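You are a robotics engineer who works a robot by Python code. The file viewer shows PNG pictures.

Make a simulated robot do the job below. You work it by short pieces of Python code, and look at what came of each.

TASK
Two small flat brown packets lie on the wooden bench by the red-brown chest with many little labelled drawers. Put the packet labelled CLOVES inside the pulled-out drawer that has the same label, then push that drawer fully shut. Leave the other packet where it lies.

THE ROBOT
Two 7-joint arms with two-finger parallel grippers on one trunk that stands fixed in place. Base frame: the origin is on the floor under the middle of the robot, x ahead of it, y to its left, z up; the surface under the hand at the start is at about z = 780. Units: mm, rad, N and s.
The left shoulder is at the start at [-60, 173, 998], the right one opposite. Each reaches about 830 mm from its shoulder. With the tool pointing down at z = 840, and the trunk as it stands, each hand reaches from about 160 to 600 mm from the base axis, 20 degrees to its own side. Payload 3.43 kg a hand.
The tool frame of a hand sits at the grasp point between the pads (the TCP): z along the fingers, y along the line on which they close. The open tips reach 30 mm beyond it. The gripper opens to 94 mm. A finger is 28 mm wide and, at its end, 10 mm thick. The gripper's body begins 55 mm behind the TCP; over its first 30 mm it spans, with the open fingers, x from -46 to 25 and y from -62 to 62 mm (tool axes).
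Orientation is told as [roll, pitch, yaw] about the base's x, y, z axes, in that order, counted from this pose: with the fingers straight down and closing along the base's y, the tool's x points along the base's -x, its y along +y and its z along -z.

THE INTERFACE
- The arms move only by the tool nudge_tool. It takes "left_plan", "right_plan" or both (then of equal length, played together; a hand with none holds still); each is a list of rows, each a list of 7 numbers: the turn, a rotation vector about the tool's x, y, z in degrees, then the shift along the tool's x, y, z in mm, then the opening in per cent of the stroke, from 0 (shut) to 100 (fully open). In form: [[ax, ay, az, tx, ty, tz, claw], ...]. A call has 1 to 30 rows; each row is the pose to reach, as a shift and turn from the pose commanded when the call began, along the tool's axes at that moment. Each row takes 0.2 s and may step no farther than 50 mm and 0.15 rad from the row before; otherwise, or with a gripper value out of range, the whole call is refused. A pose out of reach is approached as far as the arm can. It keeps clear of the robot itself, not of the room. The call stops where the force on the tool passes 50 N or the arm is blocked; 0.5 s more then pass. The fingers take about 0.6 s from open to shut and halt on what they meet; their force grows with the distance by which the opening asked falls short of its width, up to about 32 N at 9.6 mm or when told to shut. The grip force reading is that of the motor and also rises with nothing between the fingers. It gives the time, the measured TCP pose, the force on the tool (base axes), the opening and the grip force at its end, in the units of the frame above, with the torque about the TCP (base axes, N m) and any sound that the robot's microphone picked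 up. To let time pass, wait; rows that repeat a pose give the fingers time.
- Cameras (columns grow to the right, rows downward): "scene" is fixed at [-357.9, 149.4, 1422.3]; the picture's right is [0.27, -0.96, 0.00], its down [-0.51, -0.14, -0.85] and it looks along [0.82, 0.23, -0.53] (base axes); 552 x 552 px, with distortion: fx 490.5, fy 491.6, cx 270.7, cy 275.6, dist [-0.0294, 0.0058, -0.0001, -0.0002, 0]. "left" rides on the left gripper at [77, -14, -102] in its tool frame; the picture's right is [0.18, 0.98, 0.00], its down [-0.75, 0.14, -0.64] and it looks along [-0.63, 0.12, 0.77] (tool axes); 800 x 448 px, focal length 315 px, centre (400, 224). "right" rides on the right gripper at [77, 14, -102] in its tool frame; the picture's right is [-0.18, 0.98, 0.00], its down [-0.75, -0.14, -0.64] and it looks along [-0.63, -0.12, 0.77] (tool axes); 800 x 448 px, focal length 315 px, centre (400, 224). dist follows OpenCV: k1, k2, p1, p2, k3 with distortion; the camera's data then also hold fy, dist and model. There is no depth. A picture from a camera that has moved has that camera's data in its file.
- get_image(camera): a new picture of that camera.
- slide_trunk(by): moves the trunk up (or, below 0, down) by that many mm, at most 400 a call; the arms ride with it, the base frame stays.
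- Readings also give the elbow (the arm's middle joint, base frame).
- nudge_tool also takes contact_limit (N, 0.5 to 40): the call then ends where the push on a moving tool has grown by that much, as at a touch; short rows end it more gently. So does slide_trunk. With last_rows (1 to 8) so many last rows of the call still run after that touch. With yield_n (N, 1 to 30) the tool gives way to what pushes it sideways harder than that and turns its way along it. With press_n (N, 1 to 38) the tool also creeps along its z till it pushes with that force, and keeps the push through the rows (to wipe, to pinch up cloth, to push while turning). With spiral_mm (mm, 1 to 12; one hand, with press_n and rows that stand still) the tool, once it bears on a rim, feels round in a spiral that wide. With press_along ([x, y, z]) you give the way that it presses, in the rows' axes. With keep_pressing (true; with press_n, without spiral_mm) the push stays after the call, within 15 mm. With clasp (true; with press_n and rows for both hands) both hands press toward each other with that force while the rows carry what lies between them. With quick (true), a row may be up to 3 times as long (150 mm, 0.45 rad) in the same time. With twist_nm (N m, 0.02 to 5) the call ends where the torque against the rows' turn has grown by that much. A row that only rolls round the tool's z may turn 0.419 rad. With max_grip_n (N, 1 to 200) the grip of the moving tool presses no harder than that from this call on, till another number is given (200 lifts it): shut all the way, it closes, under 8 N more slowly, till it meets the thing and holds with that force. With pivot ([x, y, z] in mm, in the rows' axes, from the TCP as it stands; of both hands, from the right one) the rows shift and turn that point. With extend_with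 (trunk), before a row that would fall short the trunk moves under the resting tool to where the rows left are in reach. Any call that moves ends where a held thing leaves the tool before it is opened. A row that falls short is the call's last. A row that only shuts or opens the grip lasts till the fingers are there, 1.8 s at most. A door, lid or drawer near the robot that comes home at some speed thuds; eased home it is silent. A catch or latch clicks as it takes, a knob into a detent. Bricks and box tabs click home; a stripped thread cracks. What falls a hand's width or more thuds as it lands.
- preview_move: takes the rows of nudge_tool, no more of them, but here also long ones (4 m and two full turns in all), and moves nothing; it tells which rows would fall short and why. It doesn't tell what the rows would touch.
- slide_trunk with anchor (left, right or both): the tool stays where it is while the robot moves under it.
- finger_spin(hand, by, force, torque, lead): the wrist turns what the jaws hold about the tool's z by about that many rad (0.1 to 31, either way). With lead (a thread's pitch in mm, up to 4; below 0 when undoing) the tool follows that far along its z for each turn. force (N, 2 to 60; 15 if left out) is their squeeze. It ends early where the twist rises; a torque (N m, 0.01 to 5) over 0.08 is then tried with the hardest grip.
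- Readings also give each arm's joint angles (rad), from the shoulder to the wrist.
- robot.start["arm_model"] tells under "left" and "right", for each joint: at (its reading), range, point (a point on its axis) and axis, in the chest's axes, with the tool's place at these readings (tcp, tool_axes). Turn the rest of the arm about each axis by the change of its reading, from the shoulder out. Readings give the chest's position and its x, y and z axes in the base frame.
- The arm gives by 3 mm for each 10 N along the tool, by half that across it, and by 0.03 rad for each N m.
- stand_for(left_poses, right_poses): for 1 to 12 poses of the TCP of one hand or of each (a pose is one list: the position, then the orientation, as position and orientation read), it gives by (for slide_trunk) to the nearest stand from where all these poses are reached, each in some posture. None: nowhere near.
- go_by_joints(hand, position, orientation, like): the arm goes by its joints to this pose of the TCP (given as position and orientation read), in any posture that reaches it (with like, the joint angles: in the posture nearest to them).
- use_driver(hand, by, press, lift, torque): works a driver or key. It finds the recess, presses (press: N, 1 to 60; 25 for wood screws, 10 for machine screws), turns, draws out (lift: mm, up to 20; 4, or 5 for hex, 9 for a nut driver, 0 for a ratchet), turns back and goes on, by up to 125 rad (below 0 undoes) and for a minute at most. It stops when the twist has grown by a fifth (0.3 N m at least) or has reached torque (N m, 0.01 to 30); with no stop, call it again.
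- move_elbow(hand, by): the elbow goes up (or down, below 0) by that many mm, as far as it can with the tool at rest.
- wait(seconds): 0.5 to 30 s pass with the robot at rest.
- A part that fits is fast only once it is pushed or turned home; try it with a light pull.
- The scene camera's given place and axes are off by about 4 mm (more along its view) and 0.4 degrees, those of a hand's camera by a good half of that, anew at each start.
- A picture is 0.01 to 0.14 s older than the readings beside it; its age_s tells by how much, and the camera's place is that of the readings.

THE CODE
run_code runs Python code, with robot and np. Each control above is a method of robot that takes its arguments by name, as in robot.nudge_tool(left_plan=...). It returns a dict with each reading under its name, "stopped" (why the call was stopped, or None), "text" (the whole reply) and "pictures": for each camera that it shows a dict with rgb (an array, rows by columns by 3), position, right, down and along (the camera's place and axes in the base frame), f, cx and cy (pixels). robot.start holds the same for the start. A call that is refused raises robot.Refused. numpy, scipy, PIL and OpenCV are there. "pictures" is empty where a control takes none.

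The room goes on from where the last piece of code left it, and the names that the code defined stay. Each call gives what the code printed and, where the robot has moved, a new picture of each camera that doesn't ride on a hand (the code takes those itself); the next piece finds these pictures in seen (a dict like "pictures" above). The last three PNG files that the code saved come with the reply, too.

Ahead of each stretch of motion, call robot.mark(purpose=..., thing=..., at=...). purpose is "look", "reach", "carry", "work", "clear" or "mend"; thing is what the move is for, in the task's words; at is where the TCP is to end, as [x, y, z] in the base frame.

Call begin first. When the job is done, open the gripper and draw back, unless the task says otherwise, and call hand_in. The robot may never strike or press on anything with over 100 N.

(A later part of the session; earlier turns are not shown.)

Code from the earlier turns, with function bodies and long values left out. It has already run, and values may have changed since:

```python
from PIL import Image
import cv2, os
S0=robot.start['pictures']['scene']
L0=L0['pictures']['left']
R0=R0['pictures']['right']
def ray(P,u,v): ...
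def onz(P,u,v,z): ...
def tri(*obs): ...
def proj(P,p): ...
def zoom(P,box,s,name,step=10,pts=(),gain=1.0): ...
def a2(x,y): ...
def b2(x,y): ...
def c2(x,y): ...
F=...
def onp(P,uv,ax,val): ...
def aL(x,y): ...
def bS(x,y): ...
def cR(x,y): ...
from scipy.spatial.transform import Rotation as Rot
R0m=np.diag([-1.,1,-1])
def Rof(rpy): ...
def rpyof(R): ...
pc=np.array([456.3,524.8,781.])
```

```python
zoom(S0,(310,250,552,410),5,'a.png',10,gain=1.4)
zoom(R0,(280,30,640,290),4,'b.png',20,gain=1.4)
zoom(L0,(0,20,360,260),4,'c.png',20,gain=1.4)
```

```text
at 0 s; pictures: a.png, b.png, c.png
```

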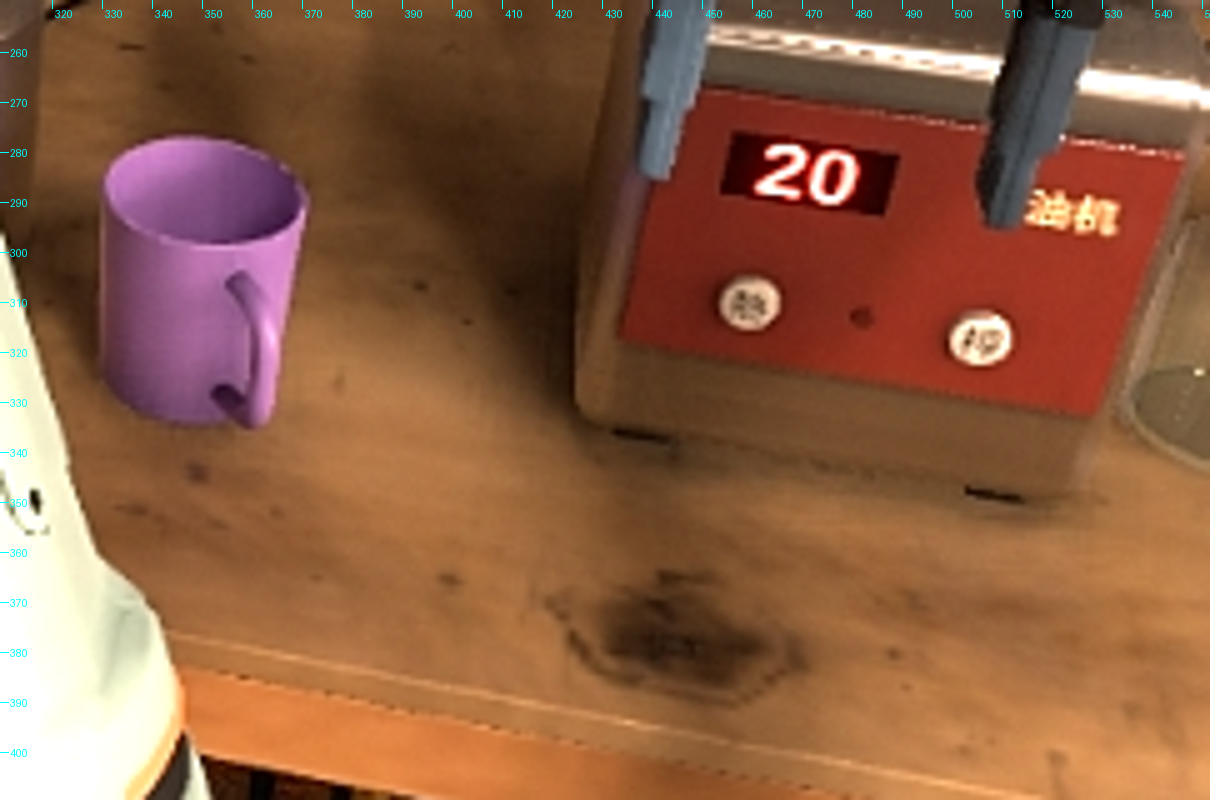

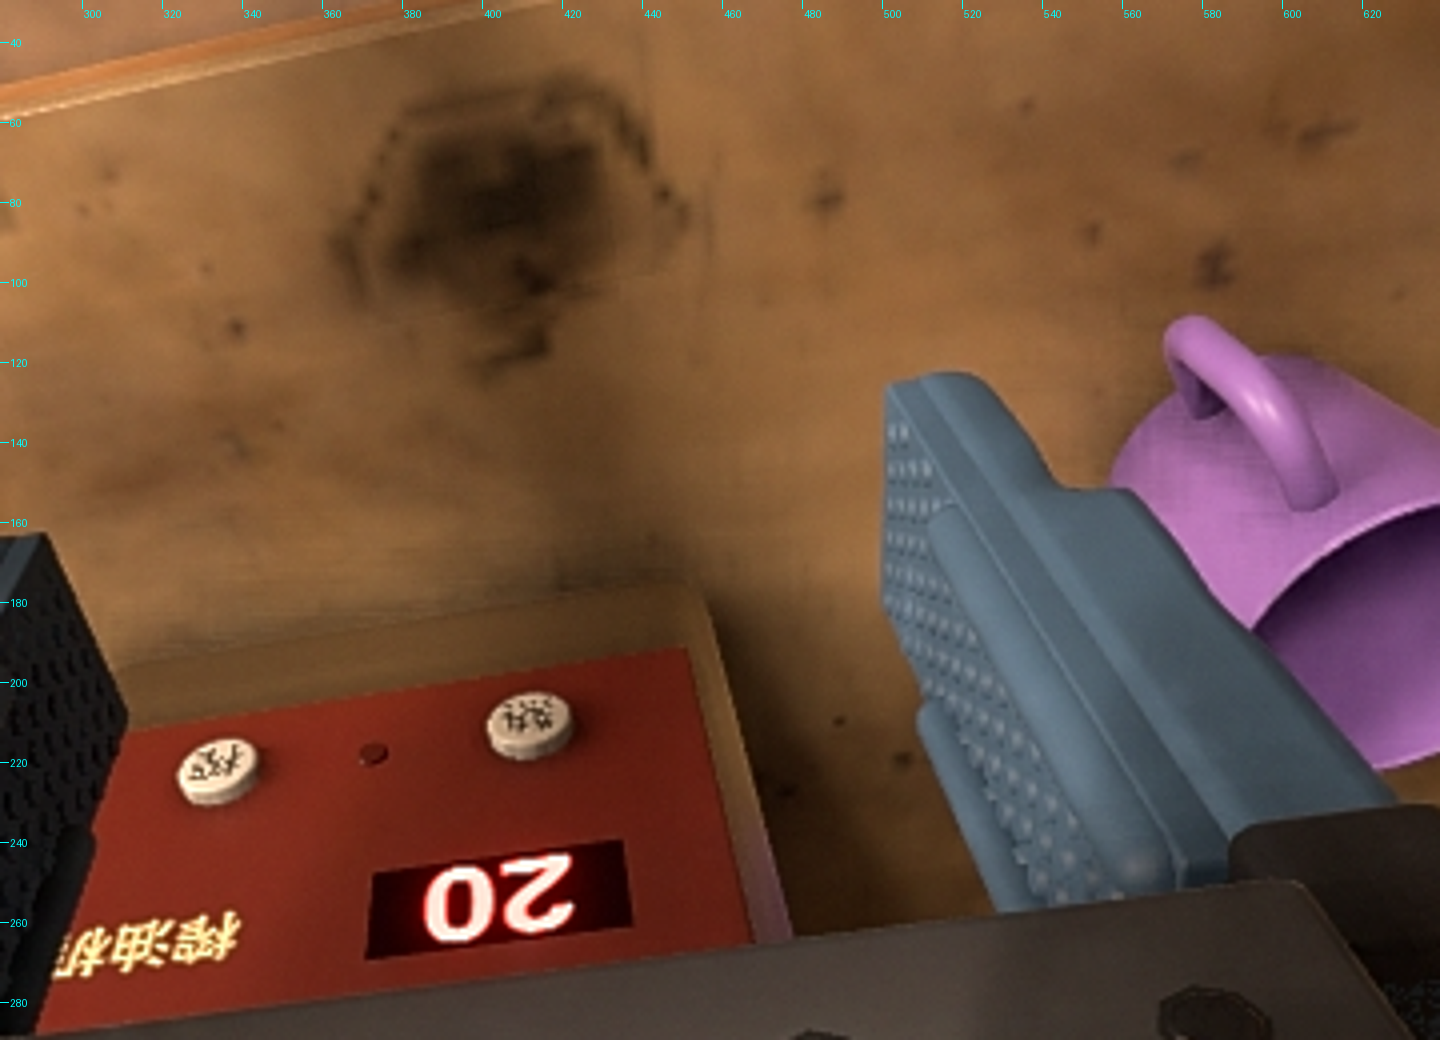

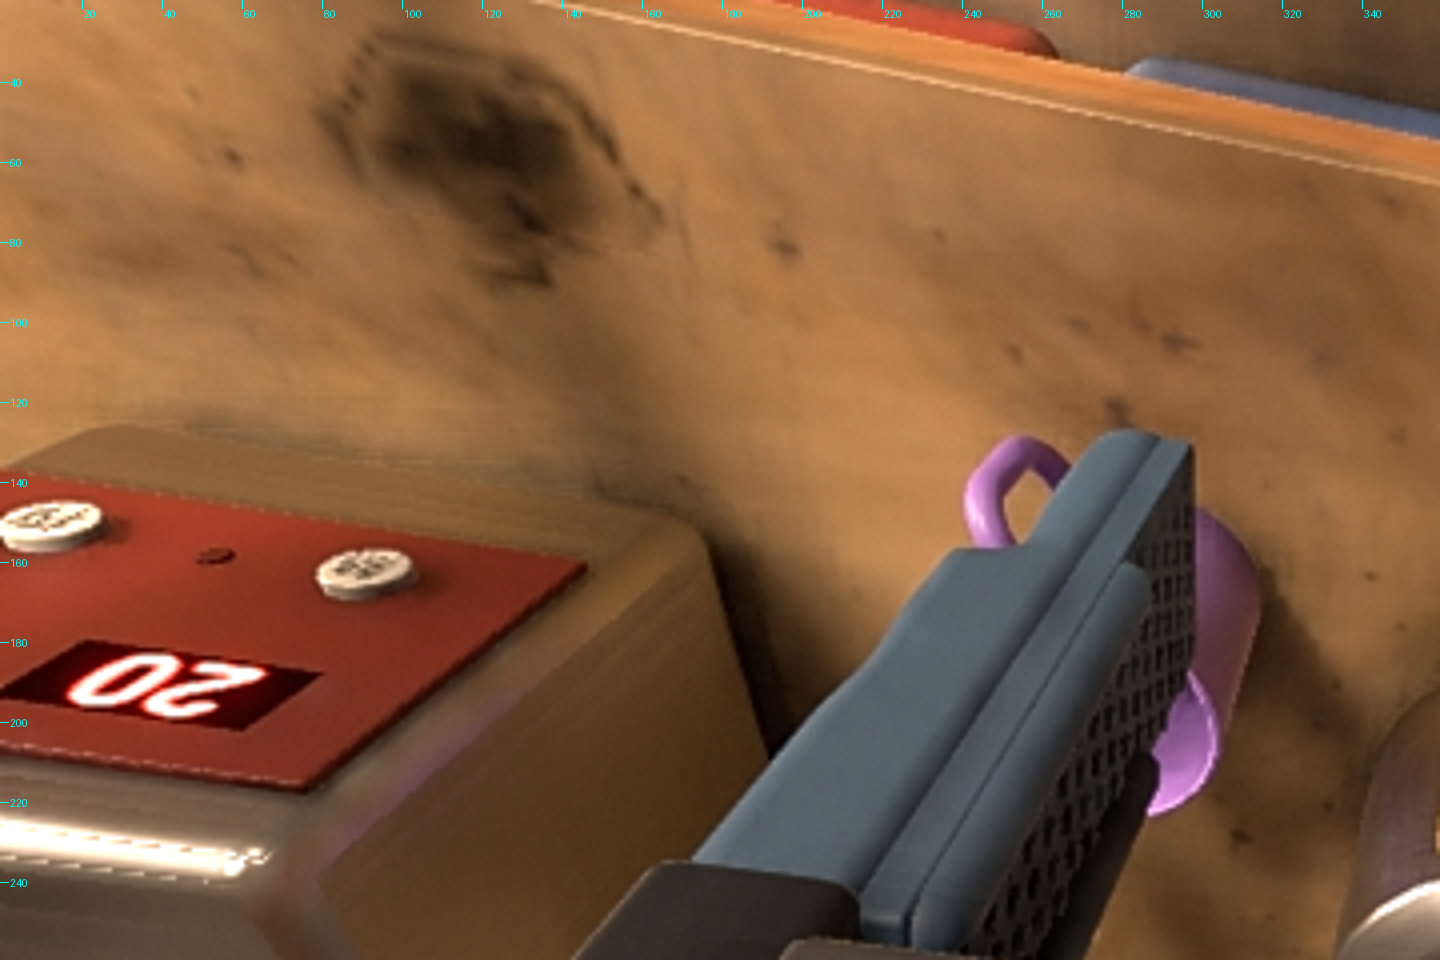

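```python
from scipy.optimize import least_squares
sA=lambda x,y:(310+x/5-.5,250+y/5-.5)
rB=lambda x,y:(280+x/4-.5,30+y/4-.5)
lC=lambda x,y:(x/4-.5,20+y/4-.5)
CAM={'S0':(S0,'S'),'L0':(L0,'L'),'R0':(R0,'R')}
OBS={k:{'L0':a,'S0':b} for k,(a,b) in F.items() if k not in('cassia far bot','back corner floor far','cumin far right','cumin near right','pk near right bot')}
OBS.update({
'b1':{'S0':sA(893,654),'R0':rB(236,327),'L0':lC(233,157)},
'b2':{'S0':sA(449,580),'R0':rB(827,198),'L0':lC(785,247)},
'b3':{'S0':sA(197,472),'R0':rB(1214,267),'L0':lC(1117,409)},
'b4':{'S0':sA(276,512),'R0':rB(1092,233),'L0':lC(1014,353)},
'b5':{'S0':sA(317,577),'R0':rB(1026,105),'L0':lC(939,236)},
'b6':{'S0':sA(420,287),'R0':rB(903,760)},
'b7':{'S0':sA(467,321),'R0':rB(839,721)},
'b8':{'R0':cR(625,238),'L0':aL(488,204)},
'b9':{'R0':cR(399,254),'L0':aL(255,144)},
'led':{'S0':sA(862,317),'R0':rB(373,753),'L0':lC(215,555)},
'd1':{'S0':sA(720,194),'R0':rB(623,839),'L0':lC(323,674)},
'd2':{'S0':sA(885,216),'R0':rB(373,873),'L0':lC(86,640)},
'd3':{'S0':sA(733,131),'R0':rB(634,925),'L0':lC(245,730)},
'p1':{'S0':sA(619,338),'R0':rB(688,647),'L0':lC(586,564)},
'gl':{'L0':aL(425,462),'R0':cR(950,438)},
})
bench=['spot','spot2']+['b%d'%i for i in range(1,10)]
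def corr(P,e):
    A=np.array([P['right'],P['down'],P['along']]).T
    U,_,Vt=np.linalg.svd(A);A=U@Vt
    B=A@Rot.from_rotvec(e[3:6]).as_matrix()
    Q=dict(P);Q['position']=np.array(P['position'])+A@e[:3];Q['right'],Q['down'],Q['along']=B.T
    if 'dist' not in P: Q['cx']=P['cx']+e[6];Q['cy']=P['cy']+e[6]
    return Q
def BA():
    keys=list(OBS);X0=[tri(*[(CAM[c][0],*uv) for c,uv in OBS[k].items()])[0] for k in keys]
    def cams(x):
        E={'S':np.r_[x[0:6],0],'L':np.r_[x[6:12],x[19]],'R':np.r_[x[12:18],x[19]]}
        return {c:corr(P,E[t]) for c,(P,t) in CAM.items()},E
    def res(x):
        C,E=cams(x);r=[x[0:3]/np.array([3,3,5]),x[3:6]/.005,x[6:9]/1.8,x[9:12]/.003,x[12:15]/1.8,x[15:18]/.003,[(x[18]-780)/4,(x[19]+.25)/.3]]
        for i,k in enumerate(keys):
            p=x[20+3*i:23+3*i]
            for c,uv in OBS[k].items(): r.append((proj(C[c],p)-uv)/.5)
            if k in bench: r.append([(p[2]-x[18])/.3])
        return np.concatenate(r)
    s=least_squares(res,np.r_[np.zeros(18),780,0,np.ravel(X0)],loss='soft_l1',x_scale='jac')
    C,E=cams(s.x);print('cost',s.cost,'bench',s.x[18],s.x[19])
    for t in E: print(t,E[t][:3],np.degrees(E[t][3:6]).round(2).tolist())
    PT={k:s.x[20+3*i:23+3*i] for i,k in enumerate(keys)}
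    for k in keys: print(k,PT[k],[round(float(np.linalg.norm(proj(C[c],PT[k])-uv)),1) for c,uv in OBS[k].items()])
    return C,E,PT
C,E,PT=BA()
```

```text
cost 8.663695208694076 bench 780.6544865323855 -0.3148459509434086
S [-0.5 -1.8 -2.6] [0.24, 0.23, -0.23]
L [-0.7 -0.2 -0.9] [0.0, -0.12, -0.14]
R [ 0.7 -0.5  1.6] [0.06, 0.05, 0.07]
spot [405.3 462.6 780.7] [0.1, 0.1]
spot2 [381.8 546.7 780.7] [0.1, 0.1]
pk near right top [436.9 481.5 791.3] [0.3, 0.5]
pk near left top [423.  553.8 792.5] [0.1, 0.1]
pk far right top [487.4 491.6 791.9] [0.0, 0.0]
label far top [267.1 501.9 932.4] [0.1, 0.2]
label far bot [266.6 500.9 895.2] [0.1, 0.2]
front far top out [296.  502.3 941.2] [0.1, 0.3]
front far top in [296.5 514.1 940.9] [0.1, 0.3]
front far bot out [296.6 502.1 846.9] [0.0, 0.0]
knob [236.7 484.  871.9] [0.0, 0.1]
b1 [402.2 -62.  780.6] [0.1, 0.2, 0.1]
b2 [398.3 101.3 780.6] [0.1, 0.1, 0.1]
b3 [435.3 204.4 780.7] [0.4, 0.4, 1.1]
b4 [420.2 170.8 780.7] [0.1, 0.1, 0.1]
b5 [385.3 151.  780.6] [0.2, 0.3, 0.2]
b6 [596.5 125.8 780.6] [0.3, 0.1]
b7 [574.5 103.4 780.6] [0.2, 0.1]
b8 [490.1 357.9 780.7] [0.2, 0.2]
b9 [483.5 296.3 780.7] [0.0, 0.0]
led [488.8 -37.8 870.8] [0.2, 0.2, 0.1]
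d1 [489.   24.7 917.1] [0.5, 0.2, 0.1]
d2 [489.6 -35.2 916.5] [0.3, 0.1, 0.0]
d3 [489.4  24.9 944. ] [0.1, 0.2, 0.3]
p1 [490.7  49.2 842.1] [0.3, 0.2, 0.2]
gl [492.2 349.4 887.7] [0.4, 0.2]
at 0 s; pictures: none, as the robot has not moved
```

```python
Sc,Lc=C['S0'],C['L0']
q=np.array([onz(Sc,*b2(*p),792) for p in [(828,516),(530,495),(577,372),(866,392)]]);print(q,q.mean(0))
print('front near top out',onp(Sc,b2(155,660),1,502.2),'in',onp(Sc,b2(92,650),2,941))
print('near wall top',onp(Sc,b2(108,790),1,514.2),'bot',onp(Sc,b2(150,1043),1,514.2))
for x in (178,182,186): print('near wall',x,onp(Sc,c2(330,900),0,x),onp(Sc,c2(370,1065),0,x),onp(Sc,b2(108,790),0,x))
for x in (286,289,292,295):
    print('far wall top',x,onp(Sc,c2(460,662),0,x),'floor',onp(Sc,c2(412,795),0,x),onp(Sc,c2(838,878),0,x))
    print('  L top out',onp(Lc,a2(612,395),0,x),onp(Lc,a2(1290,532),0,x),'top in',onp(Lc,a2(645,338),0,x),onp(Lc,a2(1200,455),0,x))
print('cassia corner',tri((Lc,*a2(1292,600)),(Sc,*c2(570,535))))
print('cassia',[onp(Sc,c2(*p),0,x) for p,x in [((570,535),296.3),((310,758),176.3),((232,462),176.3),((508,268),296.3)]])
print('knobs',[onp(Sc,c2(*p),0,236.7) for p in [(487,577),(405,218),(622,1165)]])
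print('cumin',[onz(Sc,*b2(*p),792) for p in [(752,315),(560,280),(668,140),(846,167)]])
AM=robot.start['arm_model']['left']
def fk(q,rd):
    Rc=np.array(rd['chest axes']).T; pcx=np.array(rd['chest position'])
    R=np.eye(3);t=np.zeros(3);pts=[]
    for i in range(7):
        p=np.array(AM['point'][i]);a=np.array(AM['axis'][i])
        pts.append(R@p+t)
        Ri=Rot.from_rotvec(a/np.linalg.norm(a)*(q[i]-AM['at'][i])).as_matrix()
        t=t+R@(p-Ri@p);R=R@Ri
    pts.append(R@np.array(AM['tcp'])+t)
    return np.array(pts)@Rc.T+pcx, Rc@R@np.array(AM['tool_axes']).T
print(fk(robot.start['left_joint angles'],robot.start))
zoom(Sc,(0,0,120,260),5,'a.png',10,gain=1.4,pts=[(236.7,y,z) for y in (643,653,671) for z in (986,1100,1214)])
```

```text
[[435.9 482.2 792. ]
 [423.6 554.3 792. ]
 [475.1 564.4 792. ]
 [487.3 491.4 792. ]] [455.5 523.1 792. ]
front near top out [175.7 502.2 941.1] in [175.2 514.3 941. ]
near wall top [172.6 514.2 911.3] bot [172.  514.2 850.9]
near wall 178 [178.  684.  905.9] [178.  686.7 843.7] [178.  517.9 906.1]
near wall 182 [182.  688.  902.1] [182.  690.7 839.3] [182.  520.6 902.3]
near wall 186 [186.  692.  898.2] [186.  694.7 835. ] [186.  523.4 898.4]
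far wall top 286 [286.  713.5 913.5] floor [286.  745.5 855.2] [286.  588.9 855. ]
  L top out [286.  507.  954.1] [286.  670.3 950.5] top in [286.  549.3 888.6] [286.  709.5 886. ]
far wall top 289 [289.  716.1 911.1] floor [289.  748.3 852.6] [289.  591.  852.3]
  L top out [289.  516.1 939.9] [289.  688.4 936.1] top in [289.  560.8 870.9] [289.  729.8 868. ]
far wall top 292 [292.  718.7 908.7] floor [292.  751.  849.9] [292.  593.  849.7]
  L top out [292.  525.3 925.8] [292.  706.5 921.7] top in [292.  572.3 853.1] [292.  750.  850.1]
far wall top 295 [295.  721.4 906.3] floor [295.  753.8 847.3] [295. 595. 847.]
  L top out [295.  534.4 911.6] [295.  724.6 907.3] top in [295.  583.7 835.3] [295.  770.3 832.2]
cassia corner (array([296.6, 670.5, 961.5]), [0.2, 0.2])
cassia [array([296.3, 670.2, 961.5]), array([176.3, 675.3, 958.2]), array([ 176.3,  673.9, 1051.7]), array([ 296.3,  672.2, 1051.6])]
knobs [array([236.7, 654. , 984.6]), array([ 236.7,  653.8, 1096.3]), array([236.7, 654.9, 760. ])]
cumin [array([511.5, 531.5, 792. ]), array([512.7, 585.4, 792. ]), array([585. , 585.1, 792. ]), array([585.6, 533.6, 792. ])]
(array([[ -81.5,  119.1,  851.7],
       [ -59.6,  173.3,  998.6],
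       [ -46.5,  206.5, 1088.5],
       [  18.5,  288.4, 1291.6],
       [ 111. ,  317.2, 1322.2],
       [ 309.9,  354.8, 1315.8],
       [ 309.9,  354.7, 1245.8],
       [ 309.8,  354.7, 1110.8]]), array([[-1.,  0.,  0.],
       [ 0.,  1., -0.],
       [-0., -0., -1.]]))
at 0 s; pictures: a.png
```

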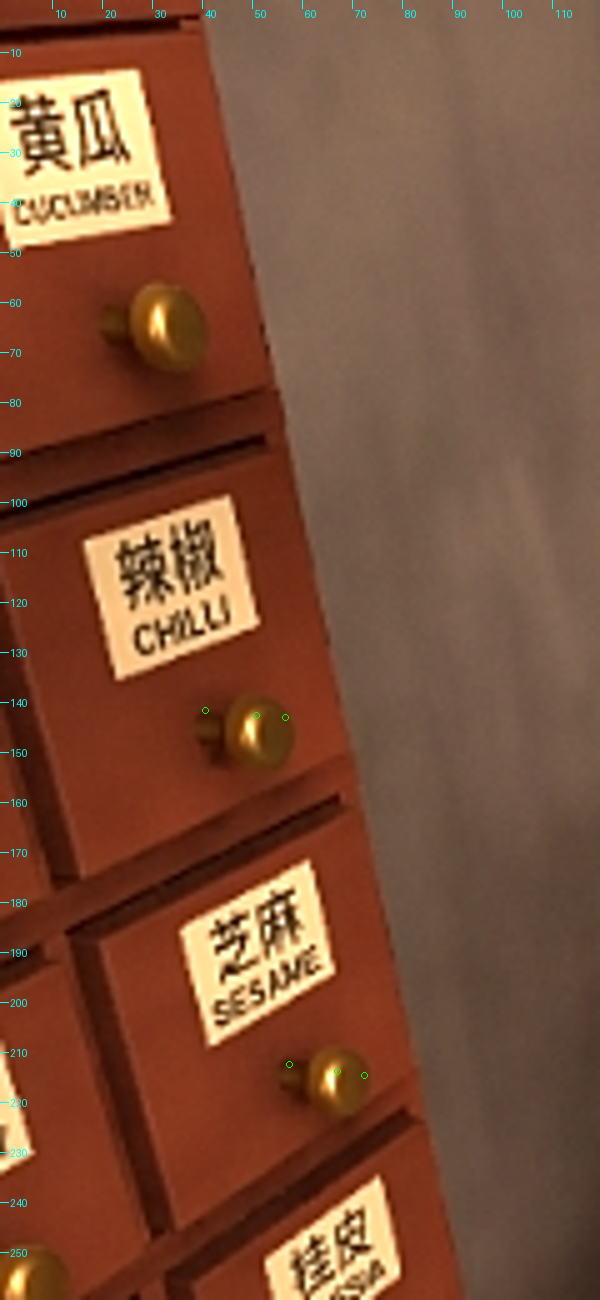

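```python
from scipy.spatial.transform import Slerp
from scipy.interpolate import PchipInterpolator
last=dict(robot.start)
def cur(): return np.array(last['left_position'],float),Rof(last['left_orientation'])
def torows(poses):
    p0,R0_=cur();rows=[]
    for p,R,g in poses:
        rows.append([float(v) for v in np.r_[np.degrees(Rot.from_matrix(R0_.T@R).as_rotvec()),R0_.T@(np.array(p)-p0),g]])
    return rows
def path(way,n,g0,ease=True):
    # way: list of (p, R, grip); smooth curve through them from the present pose
    p0,R0_=cur();P=np.array([p0]+[np.array(w[0],float) for w in way])
    RV=np.array([np.zeros(3)]+[Rot.from_matrix(R0_.T@w[1]).as_rotvec() for w in way]);G=np.array([g0]+[w[2] for w in way],float)
    ds=np.maximum(np.linalg.norm(np.diff(P,axis=0),axis=1),np.linalg.norm(np.diff(RV,axis=0),axis=1)*300)+1e-3
    s=np.r_[0,np.cumsum(ds)];s/=s[-1]
    t=np.arange(1,n+1)/n
    u=(0.35*t+0.65*(1-np.cos(np.pi*t))/2) if ease else t
    fp,fr,fg=[PchipInterpolator(s,a) for a in (P,RV,G)]
    return [(fp(x),R0_@Rot.from_rotvec(fr(x)).as_matrix(),float(np.clip(fg(x),0,100))) for x in u]
def steps(rows):
    a=np.vstack([np.zeros(7),rows]);return np.linalg.norm(np.diff(a[:,3:6],axis=0),axis=1).max(),np.radians(np.linalg.norm(np.diff(a[:,:3],axis=0),axis=1).max())
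def go(rows,**k):
    global last
    r=robot.nudge_tool(left_plan=rows,**k);last={**last,**{a:b for a,b in r.items() if a!='pictures'}};print(r['text']);return r
lean=13.
Rg=Rof(np.radians([0,-lean,10.5]))
tip=np.array([455.5,523.1,785.3]);Pg=tip-30*Rg[:,2]
Ppre=Pg-60*Rg[:,2]
print(Pg,Ppre)
pl=path([([395,480,1000],Rof(np.radians([0,-9,7])),100),(Ppre,Rg,100)],13,100)
rows=torows(pl);print(steps(rows));print(np.array([p[0] for p in pl]))
print(robot.preview_move(left_plan=rows+torows([(Pg,Rg,100)]))['text'])
```

```text
[448.9 521.9 814.5] [435.6 519.4 873. ]
(np.float64(32.644445934303924), np.float64(0.033243673505573314))
[[ 316.4  364.9 1104.9]
 [ 325.9  380.1 1096.9]
 [ 337.7  399.  1085.3]
 [ 351.2  420.1 1069.9]
 [ 365.4  441.3 1050.9]
 [ 379.5  460.9 1028.9]
 [ 392.5  477.2 1005. ]
 [ 404.1  490.1  979.5]
 [ 414.1  500.9  952.7]
 [ 422.3  509.1  926.6]
 [ 428.5  514.6  903.7]
 [ 432.9  517.8  885.4]
 [ 435.6  519.4  873. ]]
every row is in reach
at 0 s; pictures: scene
```

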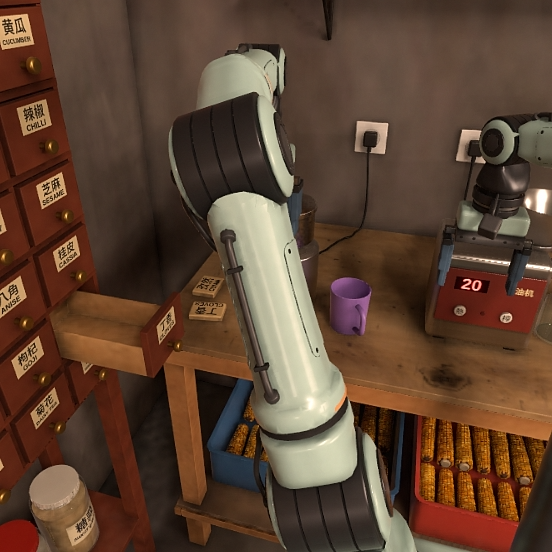

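```python
robot.mark(purpose='reach',thing='packet labelled CLOVES',at=[float(v) for v in Pg])
r=go(rows)
L1=robot.get_image(camera='left')['pictures']['left']
L1c=corr(L1,E['L'])
Image.fromarray(L1['rgb']).save('L1.png')
zoom(L1c,(280,60,560,280),5,'a.png',20,pts=q,gain=1.2)
```

```text
time: 3.2
left_position: [436.0, 521.9, 871.5]
left_orientation: [0.005, -0.226, 0.183]
left_force: [0.9, -0.7, 0.1]
left_moment: [0.0, -0.03, -0.03]
left_finger_gap: 94.2
left_gripper_force: 0.1
left_joint angles: [0.496, 0.604, -0.11, 1.08, -0.058, 0.937, -0.428]
left_elbow: [149.5, 353.2, 1162.8]
right_position: [362.4, 12.9, 1032.3]
right_orientation: [0.0, 0.001, 0.002]
right_force: [-0.2, 0.5, 0.1]
right_moment: [0.0, 0.02, -0.04]
right_finger_gap: 94.1
right_gripper_force: 0.1
right_joint angles: [-0.674, 0.475, -0.068, 1.398, -0.347, 1.361, 0.675]
right_elbow: [121.7, -164.5, 1267.6]
left joints allow a turn about the tool's z of: [2.793, -3.84]
trunk travel left (down, up): [-275.0, 60.0]
chest position: [-89.4, -0.1, 1003.0]
chest axes: [[0.9891, 0.0, -0.1471], [0.0, 1.0, 0.0], [0.1471, 0.0, 0.9891]]
at 3 s; pictures: scene, L1.png, a.png
```

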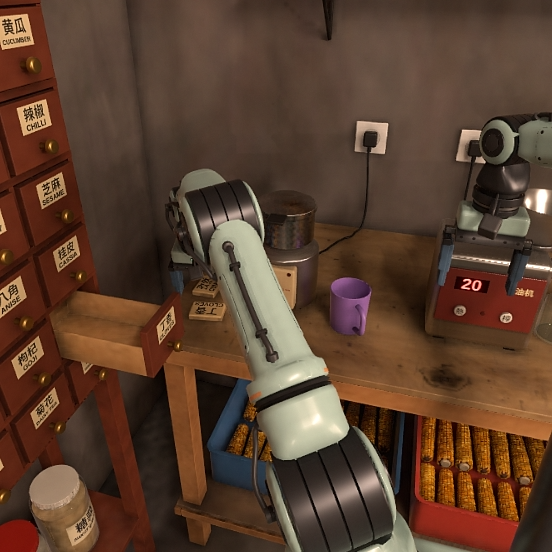

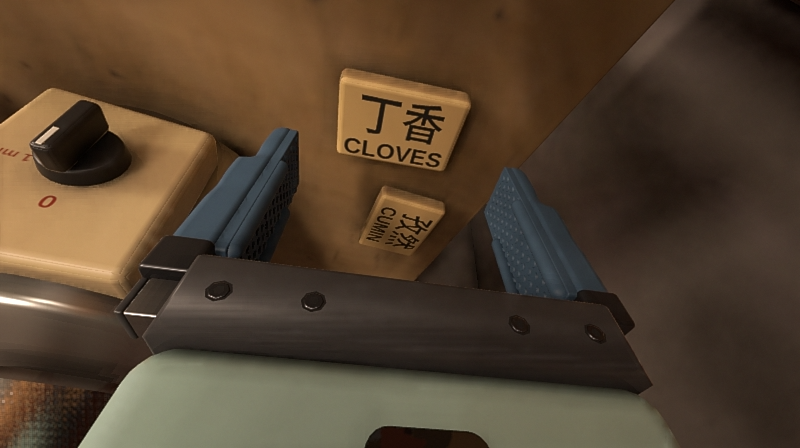

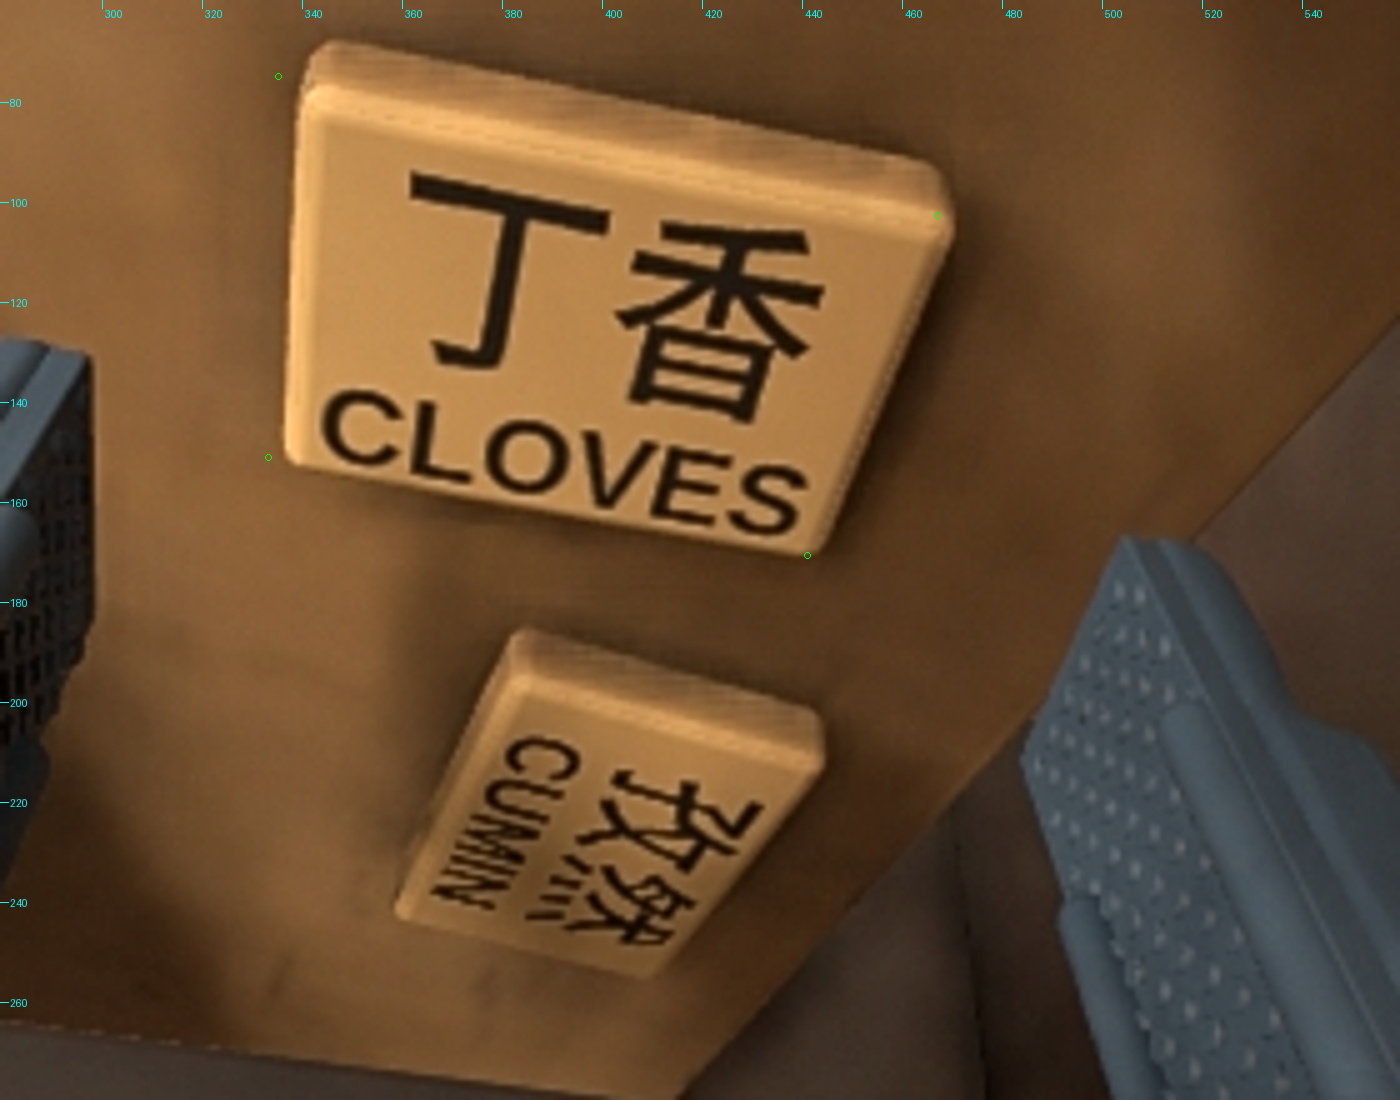

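```python
l1=lambda x,y:(280+x/5-.5,60+y/5-.5)
for z in (790,792):
    c=np.array([onz(L1c,*l1(*p),z) for p in [(301,85),(960,222),(822,560),(284,462)]]);print(c,c.mean(0))
    print(np.linalg.norm(c[1]-c[0]),np.linalg.norm(c[2]-c[3]),np.linalg.norm(c[3]-c[0]),[np.degrees(np.arctan2(*(c[i]-c[j])[[1,0]])) for i,j in[(3,0),(2,1),(1,0),(2,3)]])
# text features for height
print(tri((L1c,*l1(412,185)),(Lc,*a2(150,665))),tri((L1c,*l1(412,185)),(Sc,*b2(778,490))))
print('bottom edge',onz(L1c,*l1(335,40),781.5),onz(L1c,*l1(925,160),781.5))
print('bench edge',onz(L1c,*l1(1400,312),780),onz(L1c,*l1(690,1085),780),onz(Lc,*a2(578,445),780),onz(Lc,*a2(390,780),780))
pT,RT=cur()
for nm,uv in [('-y near tip',(297.5,130)),('+y near tip',(504,166)),('+y far tip',(483.5,211))]:
    o,d=ray(L1c,*uv);o=RT.T@(o-pT);d=RT.T@d;y=47.1*(1 if nm[0]=='+' else -1)
    print(nm,o+d*(y-o[1])/d[1],o+d*(30-o[2])/d[2])
print(fk(last['left_joint angles'],last)[0])
```

```text
[[437.1 484.5 790. ]
 [424.3 557.9 790. ]
 [476.8 567.5 790. ]
 [489.1 493.6 790. ]] [456.8 525.9 790. ]
74.45287212018266 74.9586791272242 52.81741308314518 [np.float64(9.859118802916475), np.float64(10.400468917717536), np.float64(99.85317269718698), np.float64(99.45645331524831)]
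[[435.9 484.6 792. ]
 [423.3 557.1 792. ]
 [475.2 566.6 792. ]
 [487.3 493.5 792. ]] [455.4 525.4 792. ]
73.5446733849397 74.04431040456508 52.1731302449561 [np.float64(9.859118802916452), np.float64(10.400468917717408), np.float64(99.85317269718698), np.float64(99.4564533152483)]
(array([444.8, 498.8, 788.3]), [0.1, 0.1]) (array([443.6, 498.4, 790.8]), [0.4, 0.4])
bottom edge [435.5 486.7 781.5] [423.3 553.6 781.5]
bench edge [419.3 619.  780. ] [644.7 620.5 780. ] [340.3 617.2 780. ] [481.6 617.6 780. ]
-y near tip [ 13.9 -47.1  26.9] [ 12.4 -47.9  30. ]
+y near tip [13.7 47.1 27.7] [12.6 48.2 30. ]
+y far tip [-13.2  47.1  27.7] [-14.9  48.2  30. ]
[[ -81.6  119.1  851.7]
 [ -59.7  173.3  998.6]
 [  -2.3  225.2 1056.6]
 [ 151.6  355.5 1163.9]
 [ 234.4  414.  1156.6]
 [ 390.6  512.  1073.3]
 [ 406.   515.1 1005. ]
 [ 435.6  521.   873.5]]
at 3 s; pictures: none, as the robot has not moved
```

```python
Rg=Rof(np.radians([0,-lean,9.9]))
tip=np.array([456.2,525.6,784.6]);Pg=tip-30*Rg[:,2]
robot.mark(purpose='reach',thing='packet labelled CLOVES',at=[float(v) for v in Pg])
rows=torows(path([(Pg,Rg,100)],6,100));print(Pg,steps(rows))
r=go(rows)
L2=robot.get_image(camera='left')['pictures']['left']
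Image.fromarray(L2['rgb']).save('L2.png')
```

```text
[449.6 524.4 813.8] (np.float64(13.094146007791512), np.float64(0.002731723218234182))
time: 4.8
left_position: [448.2, 522.4, 815.1]
left_orientation: [-0.007, -0.225, 0.175]
left_force: [-0.6, -0.2, -0.9]
left_moment: [0.02, 0.0, 0.0]
left_finger_gap: 94.2
left_gripper_force: 0.1
left_joint angles: [0.524, 0.733, -0.096, 1.021, -0.042, 0.869, -0.449]
left_elbow: [172.3, 363.3, 1127.9]
right_position: [362.5, 12.9, 1032.3]
right_orientation: [0.0, 0.001, 0.002]
right_force: [0.0, -0.3, -0.3]
right_moment: [0.0, -0.01, -0.02]
right_finger_gap: 94.1
right_gripper_force: 0.1
right_joint angles: [-0.674, 0.475, -0.068, 1.398, -0.347, 1.361, 0.675]
right_elbow: [121.7, -164.5, 1267.6]
left joints allow a turn about the tool's z of: [2.793, -3.84]
trunk travel left (down, up): [-275.0, 60.0]
chest position: [-89.3, -0.1, 1003.0]
chest axes: [[0.9891, 0.0, -0.1472], [0.0, 1.0, 0.0], [0.1472, 0.0, 0.9891]]
at 5 s; pictures: scene, L2.png
```

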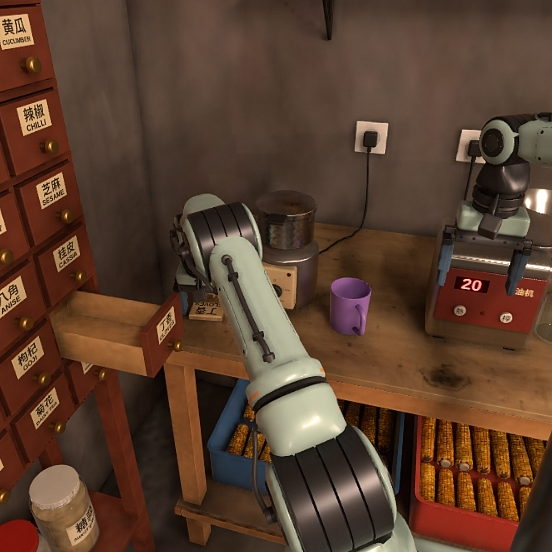

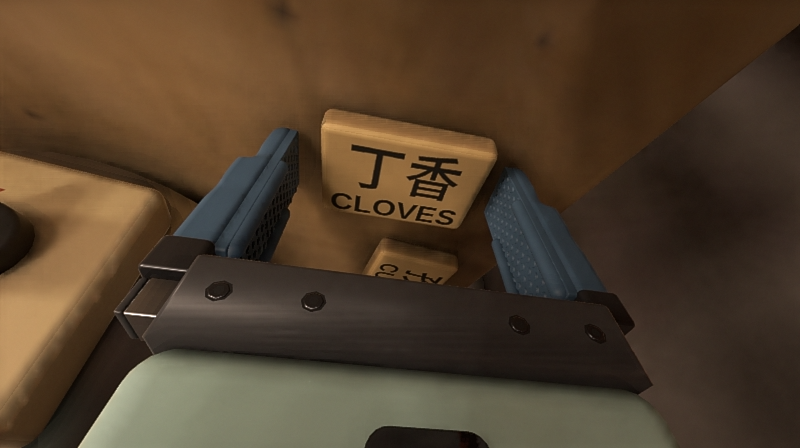

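```python
L2c=corr(L2,E['L'])
zoom(L2c,(260,80,540,260),5,'a.png',20,gain=1.5)
g1=cv2.cvtColor(L1['rgb'],cv2.COLOR_RGB2GRAY).astype(np.float32);g2=cv2.cvtColor(L2['rgb'],cv2.COLOR_RGB2GRAY).astype(np.float32)
from scipy.ndimage import map_coordinates
def samp(P,g,pts):
    qq=pts-P['position'];z=qq@P['along'];u=P['cx']+P['f']*(qq@P['right'])/z;v=P['cy']+P['f']*(qq@P['down'])/z
    return map_coordinates(g,[v,u],order=1)
ex=np.array([np.cos(.173),np.sin(.173),0]);ey=np.array([-ex[1],ex[0],0])
aa,bb=np.meshgrid(np.arange(-20,22,.5),np.arange(-32,32,.5))
best=[]
for z in np.arange(784,797,.5):
    for dy in np.arange(-2,2.1,.5):
        pts=np.array([456.2,525.6,z])+aa.reshape(-1,1)*ex+bb.reshape(-1,1)*ey
        best.append((np.corrcoef(samp(L1c,g1,pts),samp(L2c,g2,pts+dy*ey))[0,1],z,dy))
print(sorted(best)[-4:])
```

```text
[(np.float64(0.6798487022625966), np.float64(796.0), np.float64(-1.0)), (np.float64(0.702592429301722), np.float64(796.0), np.float64(-1.5)), (np.float64(0.7269177068389868), np.float64(796.5), np.float64(-1.0)), (np.float64(0.7560867184402532), np.float64(796.5), np.float64(-1.5))]
at 5 s; pictures: a.png
```

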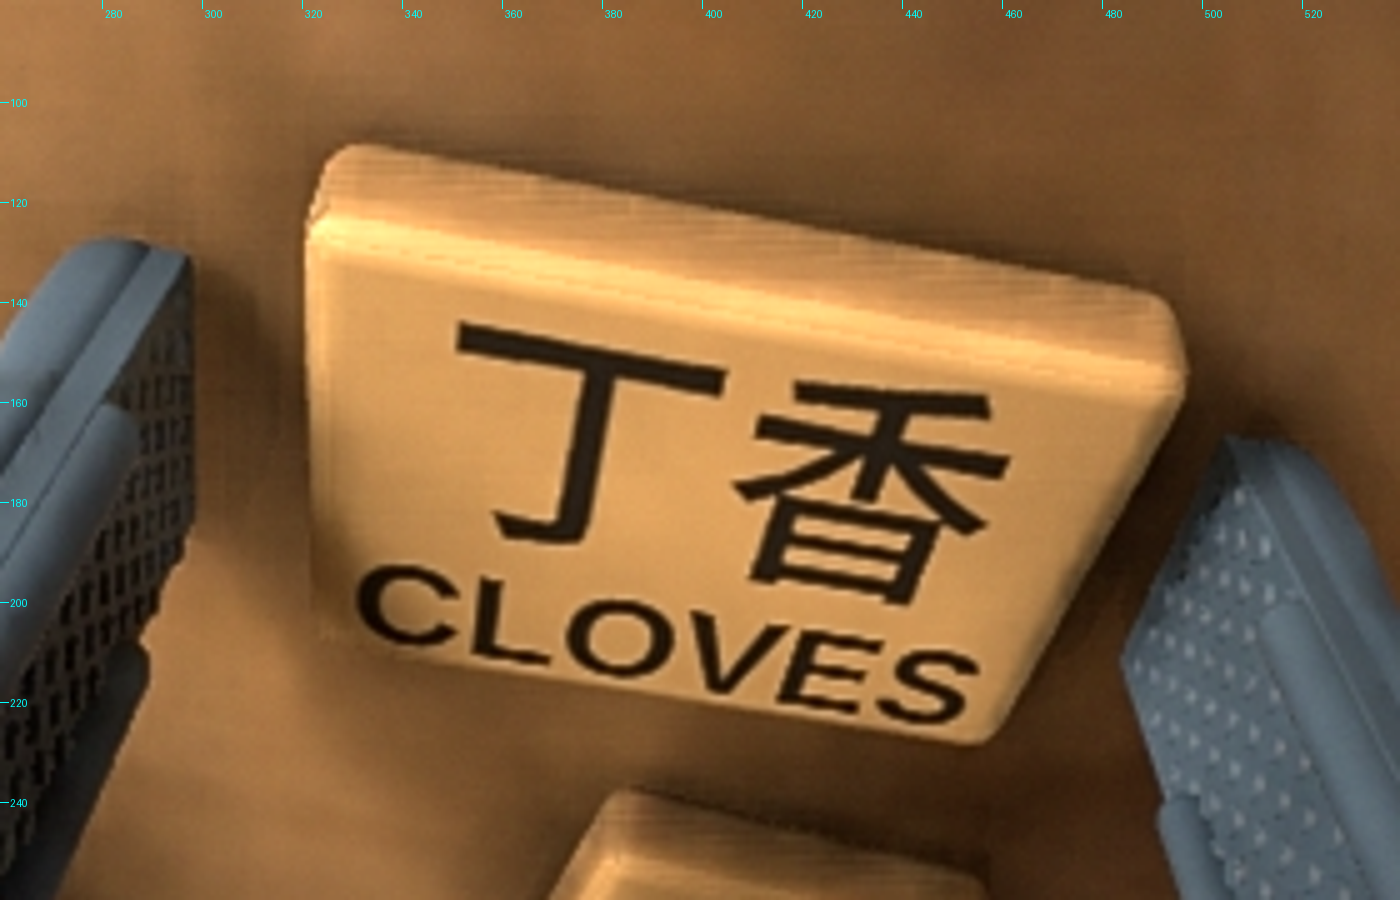

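```python
from scipy.optimize import minimize
def f(x):
    pts=np.array([456.2,525.6,x[0]])+aa.reshape(-1,1)*ex+bb.reshape(-1,1)*ey
    return -np.corrcoef(samp(L1c,g1,pts),samp(L2c,g2,pts+x[1]*ex+x[2]*ey))[0,1]
for x0 in ([790,-2,-1],[796,0,-1.5],[792,2,-1]):
    s=minimize(f,x0,method='Nelder-Mead',options={'initial_simplex':np.array(x0)+np.vstack([np.zeros(3),np.eye(3)])});print(s.x,s.fun)
l2=lambda x,y:(260+x/5-.5,80+y/5-.5)
pT,RT=cur()
for z in (788,790,792,796):
    c=np.array([onz(L2c,*l2(*p),z) for p in [(303,222),(1195,378),(990,750),(312,638)]]);print(z,c.mean(0),np.linalg.norm(c[1]-c[0]),np.linalg.norm(c[2]-c[3]),np.linalg.norm(c[3]-c[0]),RT.T@(c.mean(0)-pT))
```

```text
[812.6  -7.7  -1.9] -0.45040625281516944
[797.6   0.5  -1.4] -0.9394247929341509
[797.6   0.5  -1.4] -0.9394247923582562
788 [461.5 525.6 788. ] 77.51566865994965 77.94031940675269 54.45674503114095 [-7.3  1.1 29.5]
790 [459.5 525.  790. ] 76.10714677236795 76.52408127441952 53.467222285238975 [-5.7  0.8 27.1]
792 [457.6 524.4 792. ] 74.6986248847862 75.10784314208634 52.477699539337046 [-4.2  0.5 24.7]
796 [453.7 523.2 796. ] 71.88158110962279 72.27536687742015 50.49865404753318 [-1.1 -0.1 19.9]
at 5 s; pictures: none, as the robot has not moved
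```

```python
pT,RT=cur()
Pg=pT+3*ex+0.8*ey+[0,0,-2.5]
robot.mark(purpose='reach',thing='packet labelled CLOVES',at=[float(v) for v in Pg])
rows=torows([(Pg,RT,92),(Pg,RT,0)])
r=go(rows,max_grip_n=16)
L3=robot.get_image(camera='left')['pictures']['left']
zoom(L3,(260,80,540,260),5,'a.png',20,gain=1.5)
```

```text
time: 6.3
left_position: [450.2, 523.7, 814.3]
left_orientation: [-0.007, -0.227, 0.175]
left_force: [0.6, 0.9, 0.6]
left_moment: [0.01, 0.02, -0.02]
left_finger_gap: 73.5
left_gripper_force: 14.9
left_joint angles: [0.525, 0.745, -0.094, 1.004, -0.04, 0.876, -0.45]
left_elbow: [169.8, 364.1, 1120.1]
right_position: [362.5, 12.9, 1032.3]
right_orientation: [0.0, 0.001, 0.002]
right_force: [-0.3, -0.3, 0.2]
right_moment: [0.03, 0.0, -0.02]
right_finger_gap: 94.1
right_gripper_force: 0.0
right_joint angles: [-0.674, 0.475, -0.068, 1.398, -0.347, 1.361, 0.675]
right_elbow: [121.7, -164.5, 1267.6]
left joints allow a turn about the tool's z of: [2.793, -3.84]
trunk travel left (down, up): [-275.0, 60.0]
chest position: [-89.3, -0.1, 1003.0]
chest axes: [[0.9891, 0.0, -0.1472], [0.0, 1.0, 0.0], [0.1472, 0.0, 0.9891]]
at 6 s; pictures: scene, a.png
```

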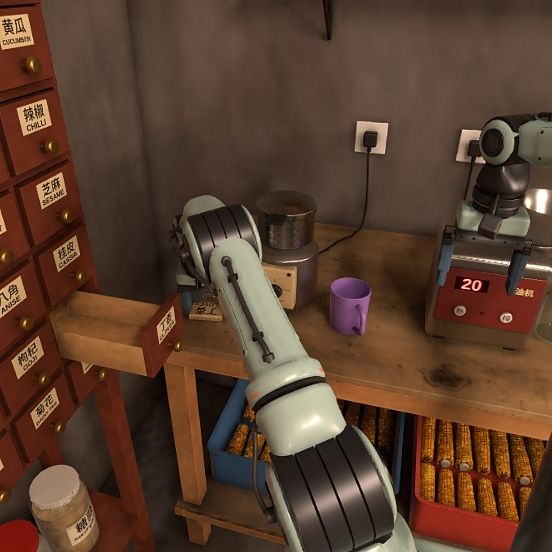

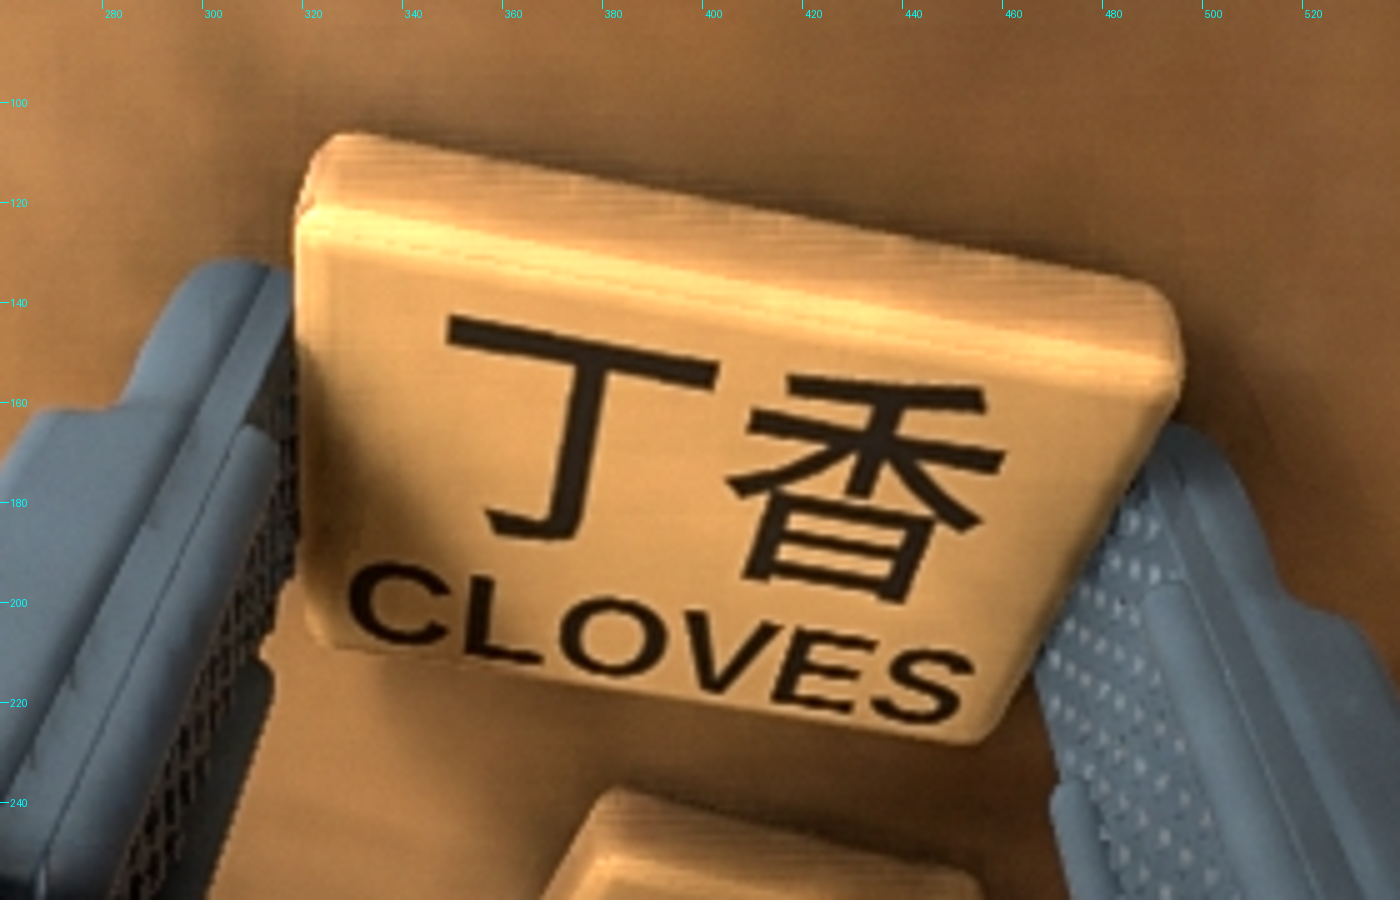

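```python
wc=np.array([362.5,12.9,1237.3]);ax=np.array(robot.start['chest axes']).T@np.array([-0.6181,0.7807,-0.0921])
print([(k,proj(Sc,wc+k*ax)) for k in (0,30,40,50,60)])
pT,RT=cur()
Rd=Rof(np.radians([0,-lean,0]))
Ph=np.array([229.,577,975])
Pd=np.array([229.,578,884])
pl=path([(pT+[-4,0,45],RT,0),([420,540,945],Rof(np.radians([0,-lean,8])),0),([335,570,995],Rof(np.radians([0,-lean,3])),0),([255,577,992],Rd,0),(Ph,Rd,0)],18,0)
rows=torows(pl);print(steps(rows));print(np.array([p[0] for p in pl]))
print(robot.preview_move(left_plan=rows+torows([(Pd,Rd,0)]))['text'])
```

```text
[(0, array([512.3, 139.8])), (30, array([495.5, 142.1])), (40, array([489.8, 142.9])), (50, array([484. , 143.7])), (60, array([478.2, 144.5]))]
(np.float64(29.68092318456993), np.float64(0.025414523408875615))
[[449.9 523.7 823. ]
 [449.  523.7 835. ]
 [447.4 523.7 850.1]
 [444.9 524.  868. ]
 [440.7 526.3 889.5]
 [434.3 530.9 913. ]
 [425.5 536.9 935.2]
 [413.7 543.2 953.2]
 [394.5 551.8 970.8]
 [370.5 561.  985.6]
 [345.5 568.1 994. ]
 [322.2 571.8 994.9]
 [298.7 574.5 994.4]
 [277.1 576.2 993.5]
 [259.3 577.  992.4]
 [245.8 577.  988.7]
 [235.9 577.  981.1]
 [229.  577.  975. ]]
every row is in reach
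at 6 s; pictures: scene
```

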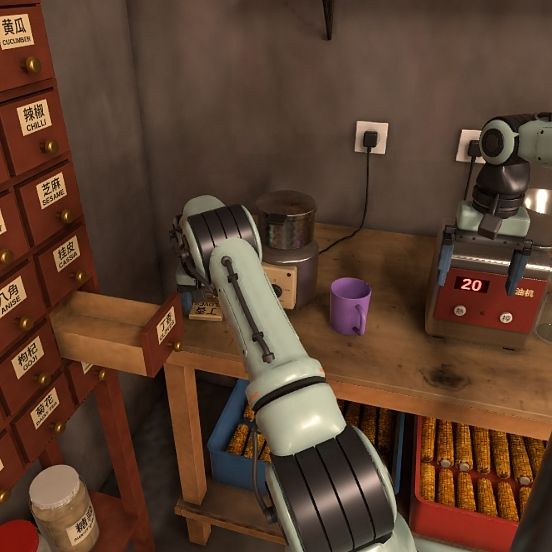

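```python
robot.mark(purpose='carry',thing='packet labelled CLOVES',at=[float(v) for v in Pd])
r=go(rows)
L4=robot.get_image(camera='left')['pictures']['left'];L4c=corr(L4,E['L'])
S4=robot.get_image(camera='scene')['pictures']['scene'];S4c=corr(S4,E['S'])
dp=[(x,y,z) for x in (181,292) for y,z in ((514.2,850),(514.2,908),(672,908),(672,850))]+[(176,514.2,941),(296,514.2,941),(236.7,654,984.6),(236.7,647,984.6)]
zoom(L4c,(0,0,800,448),2,'a.png',50,pts=dp,gain=1.3)
zoom(S4c,(0,120,240,400),4,'b.png',20,gain=1.3)
```

```text
time: 10.4
left_position: [230.6, 575.3, 973.6]
left_orientation: [0.001, -0.227, -0.004]
left_force: [-0.3, 0.2, 0.1]
left_moment: [0.0, 0.01, 0.02]
left_finger_gap: 73.4
left_gripper_force: 14.9
left_joint angles: [0.848, 0.126, -0.12, 1.501, 0.154, 1.026, -1.08]
left_elbow: [28.0, 337.7, 1266.0]
right_position: [362.4, 13.0, 1032.3]
right_orientation: [0.0, 0.001, 0.002]
right_force: [0.9, -0.1, 0.3]
right_moment: [0.01, -0.03, 0.03]
right_finger_gap: 94.1
right_gripper_force: 0.1
right_joint angles: [-0.674, 0.475, -0.068, 1.398, -0.347, 1.361, 0.675]
right_elbow: [121.7, -164.5, 1267.6]
left joints allow a turn about the tool's z of: [1.92, -4.189]
trunk travel left (down, up): [-275.0, 60.0]
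chest position: [-89.3, -0.1, 1003.0]
chest axes: [[0.9891, 0.0, -0.1471], [0.0, 1.0, 0.0], [0.1471, 0.0, 0.9891]]
at 10 s; pictures: scene, a.png, b.png
```

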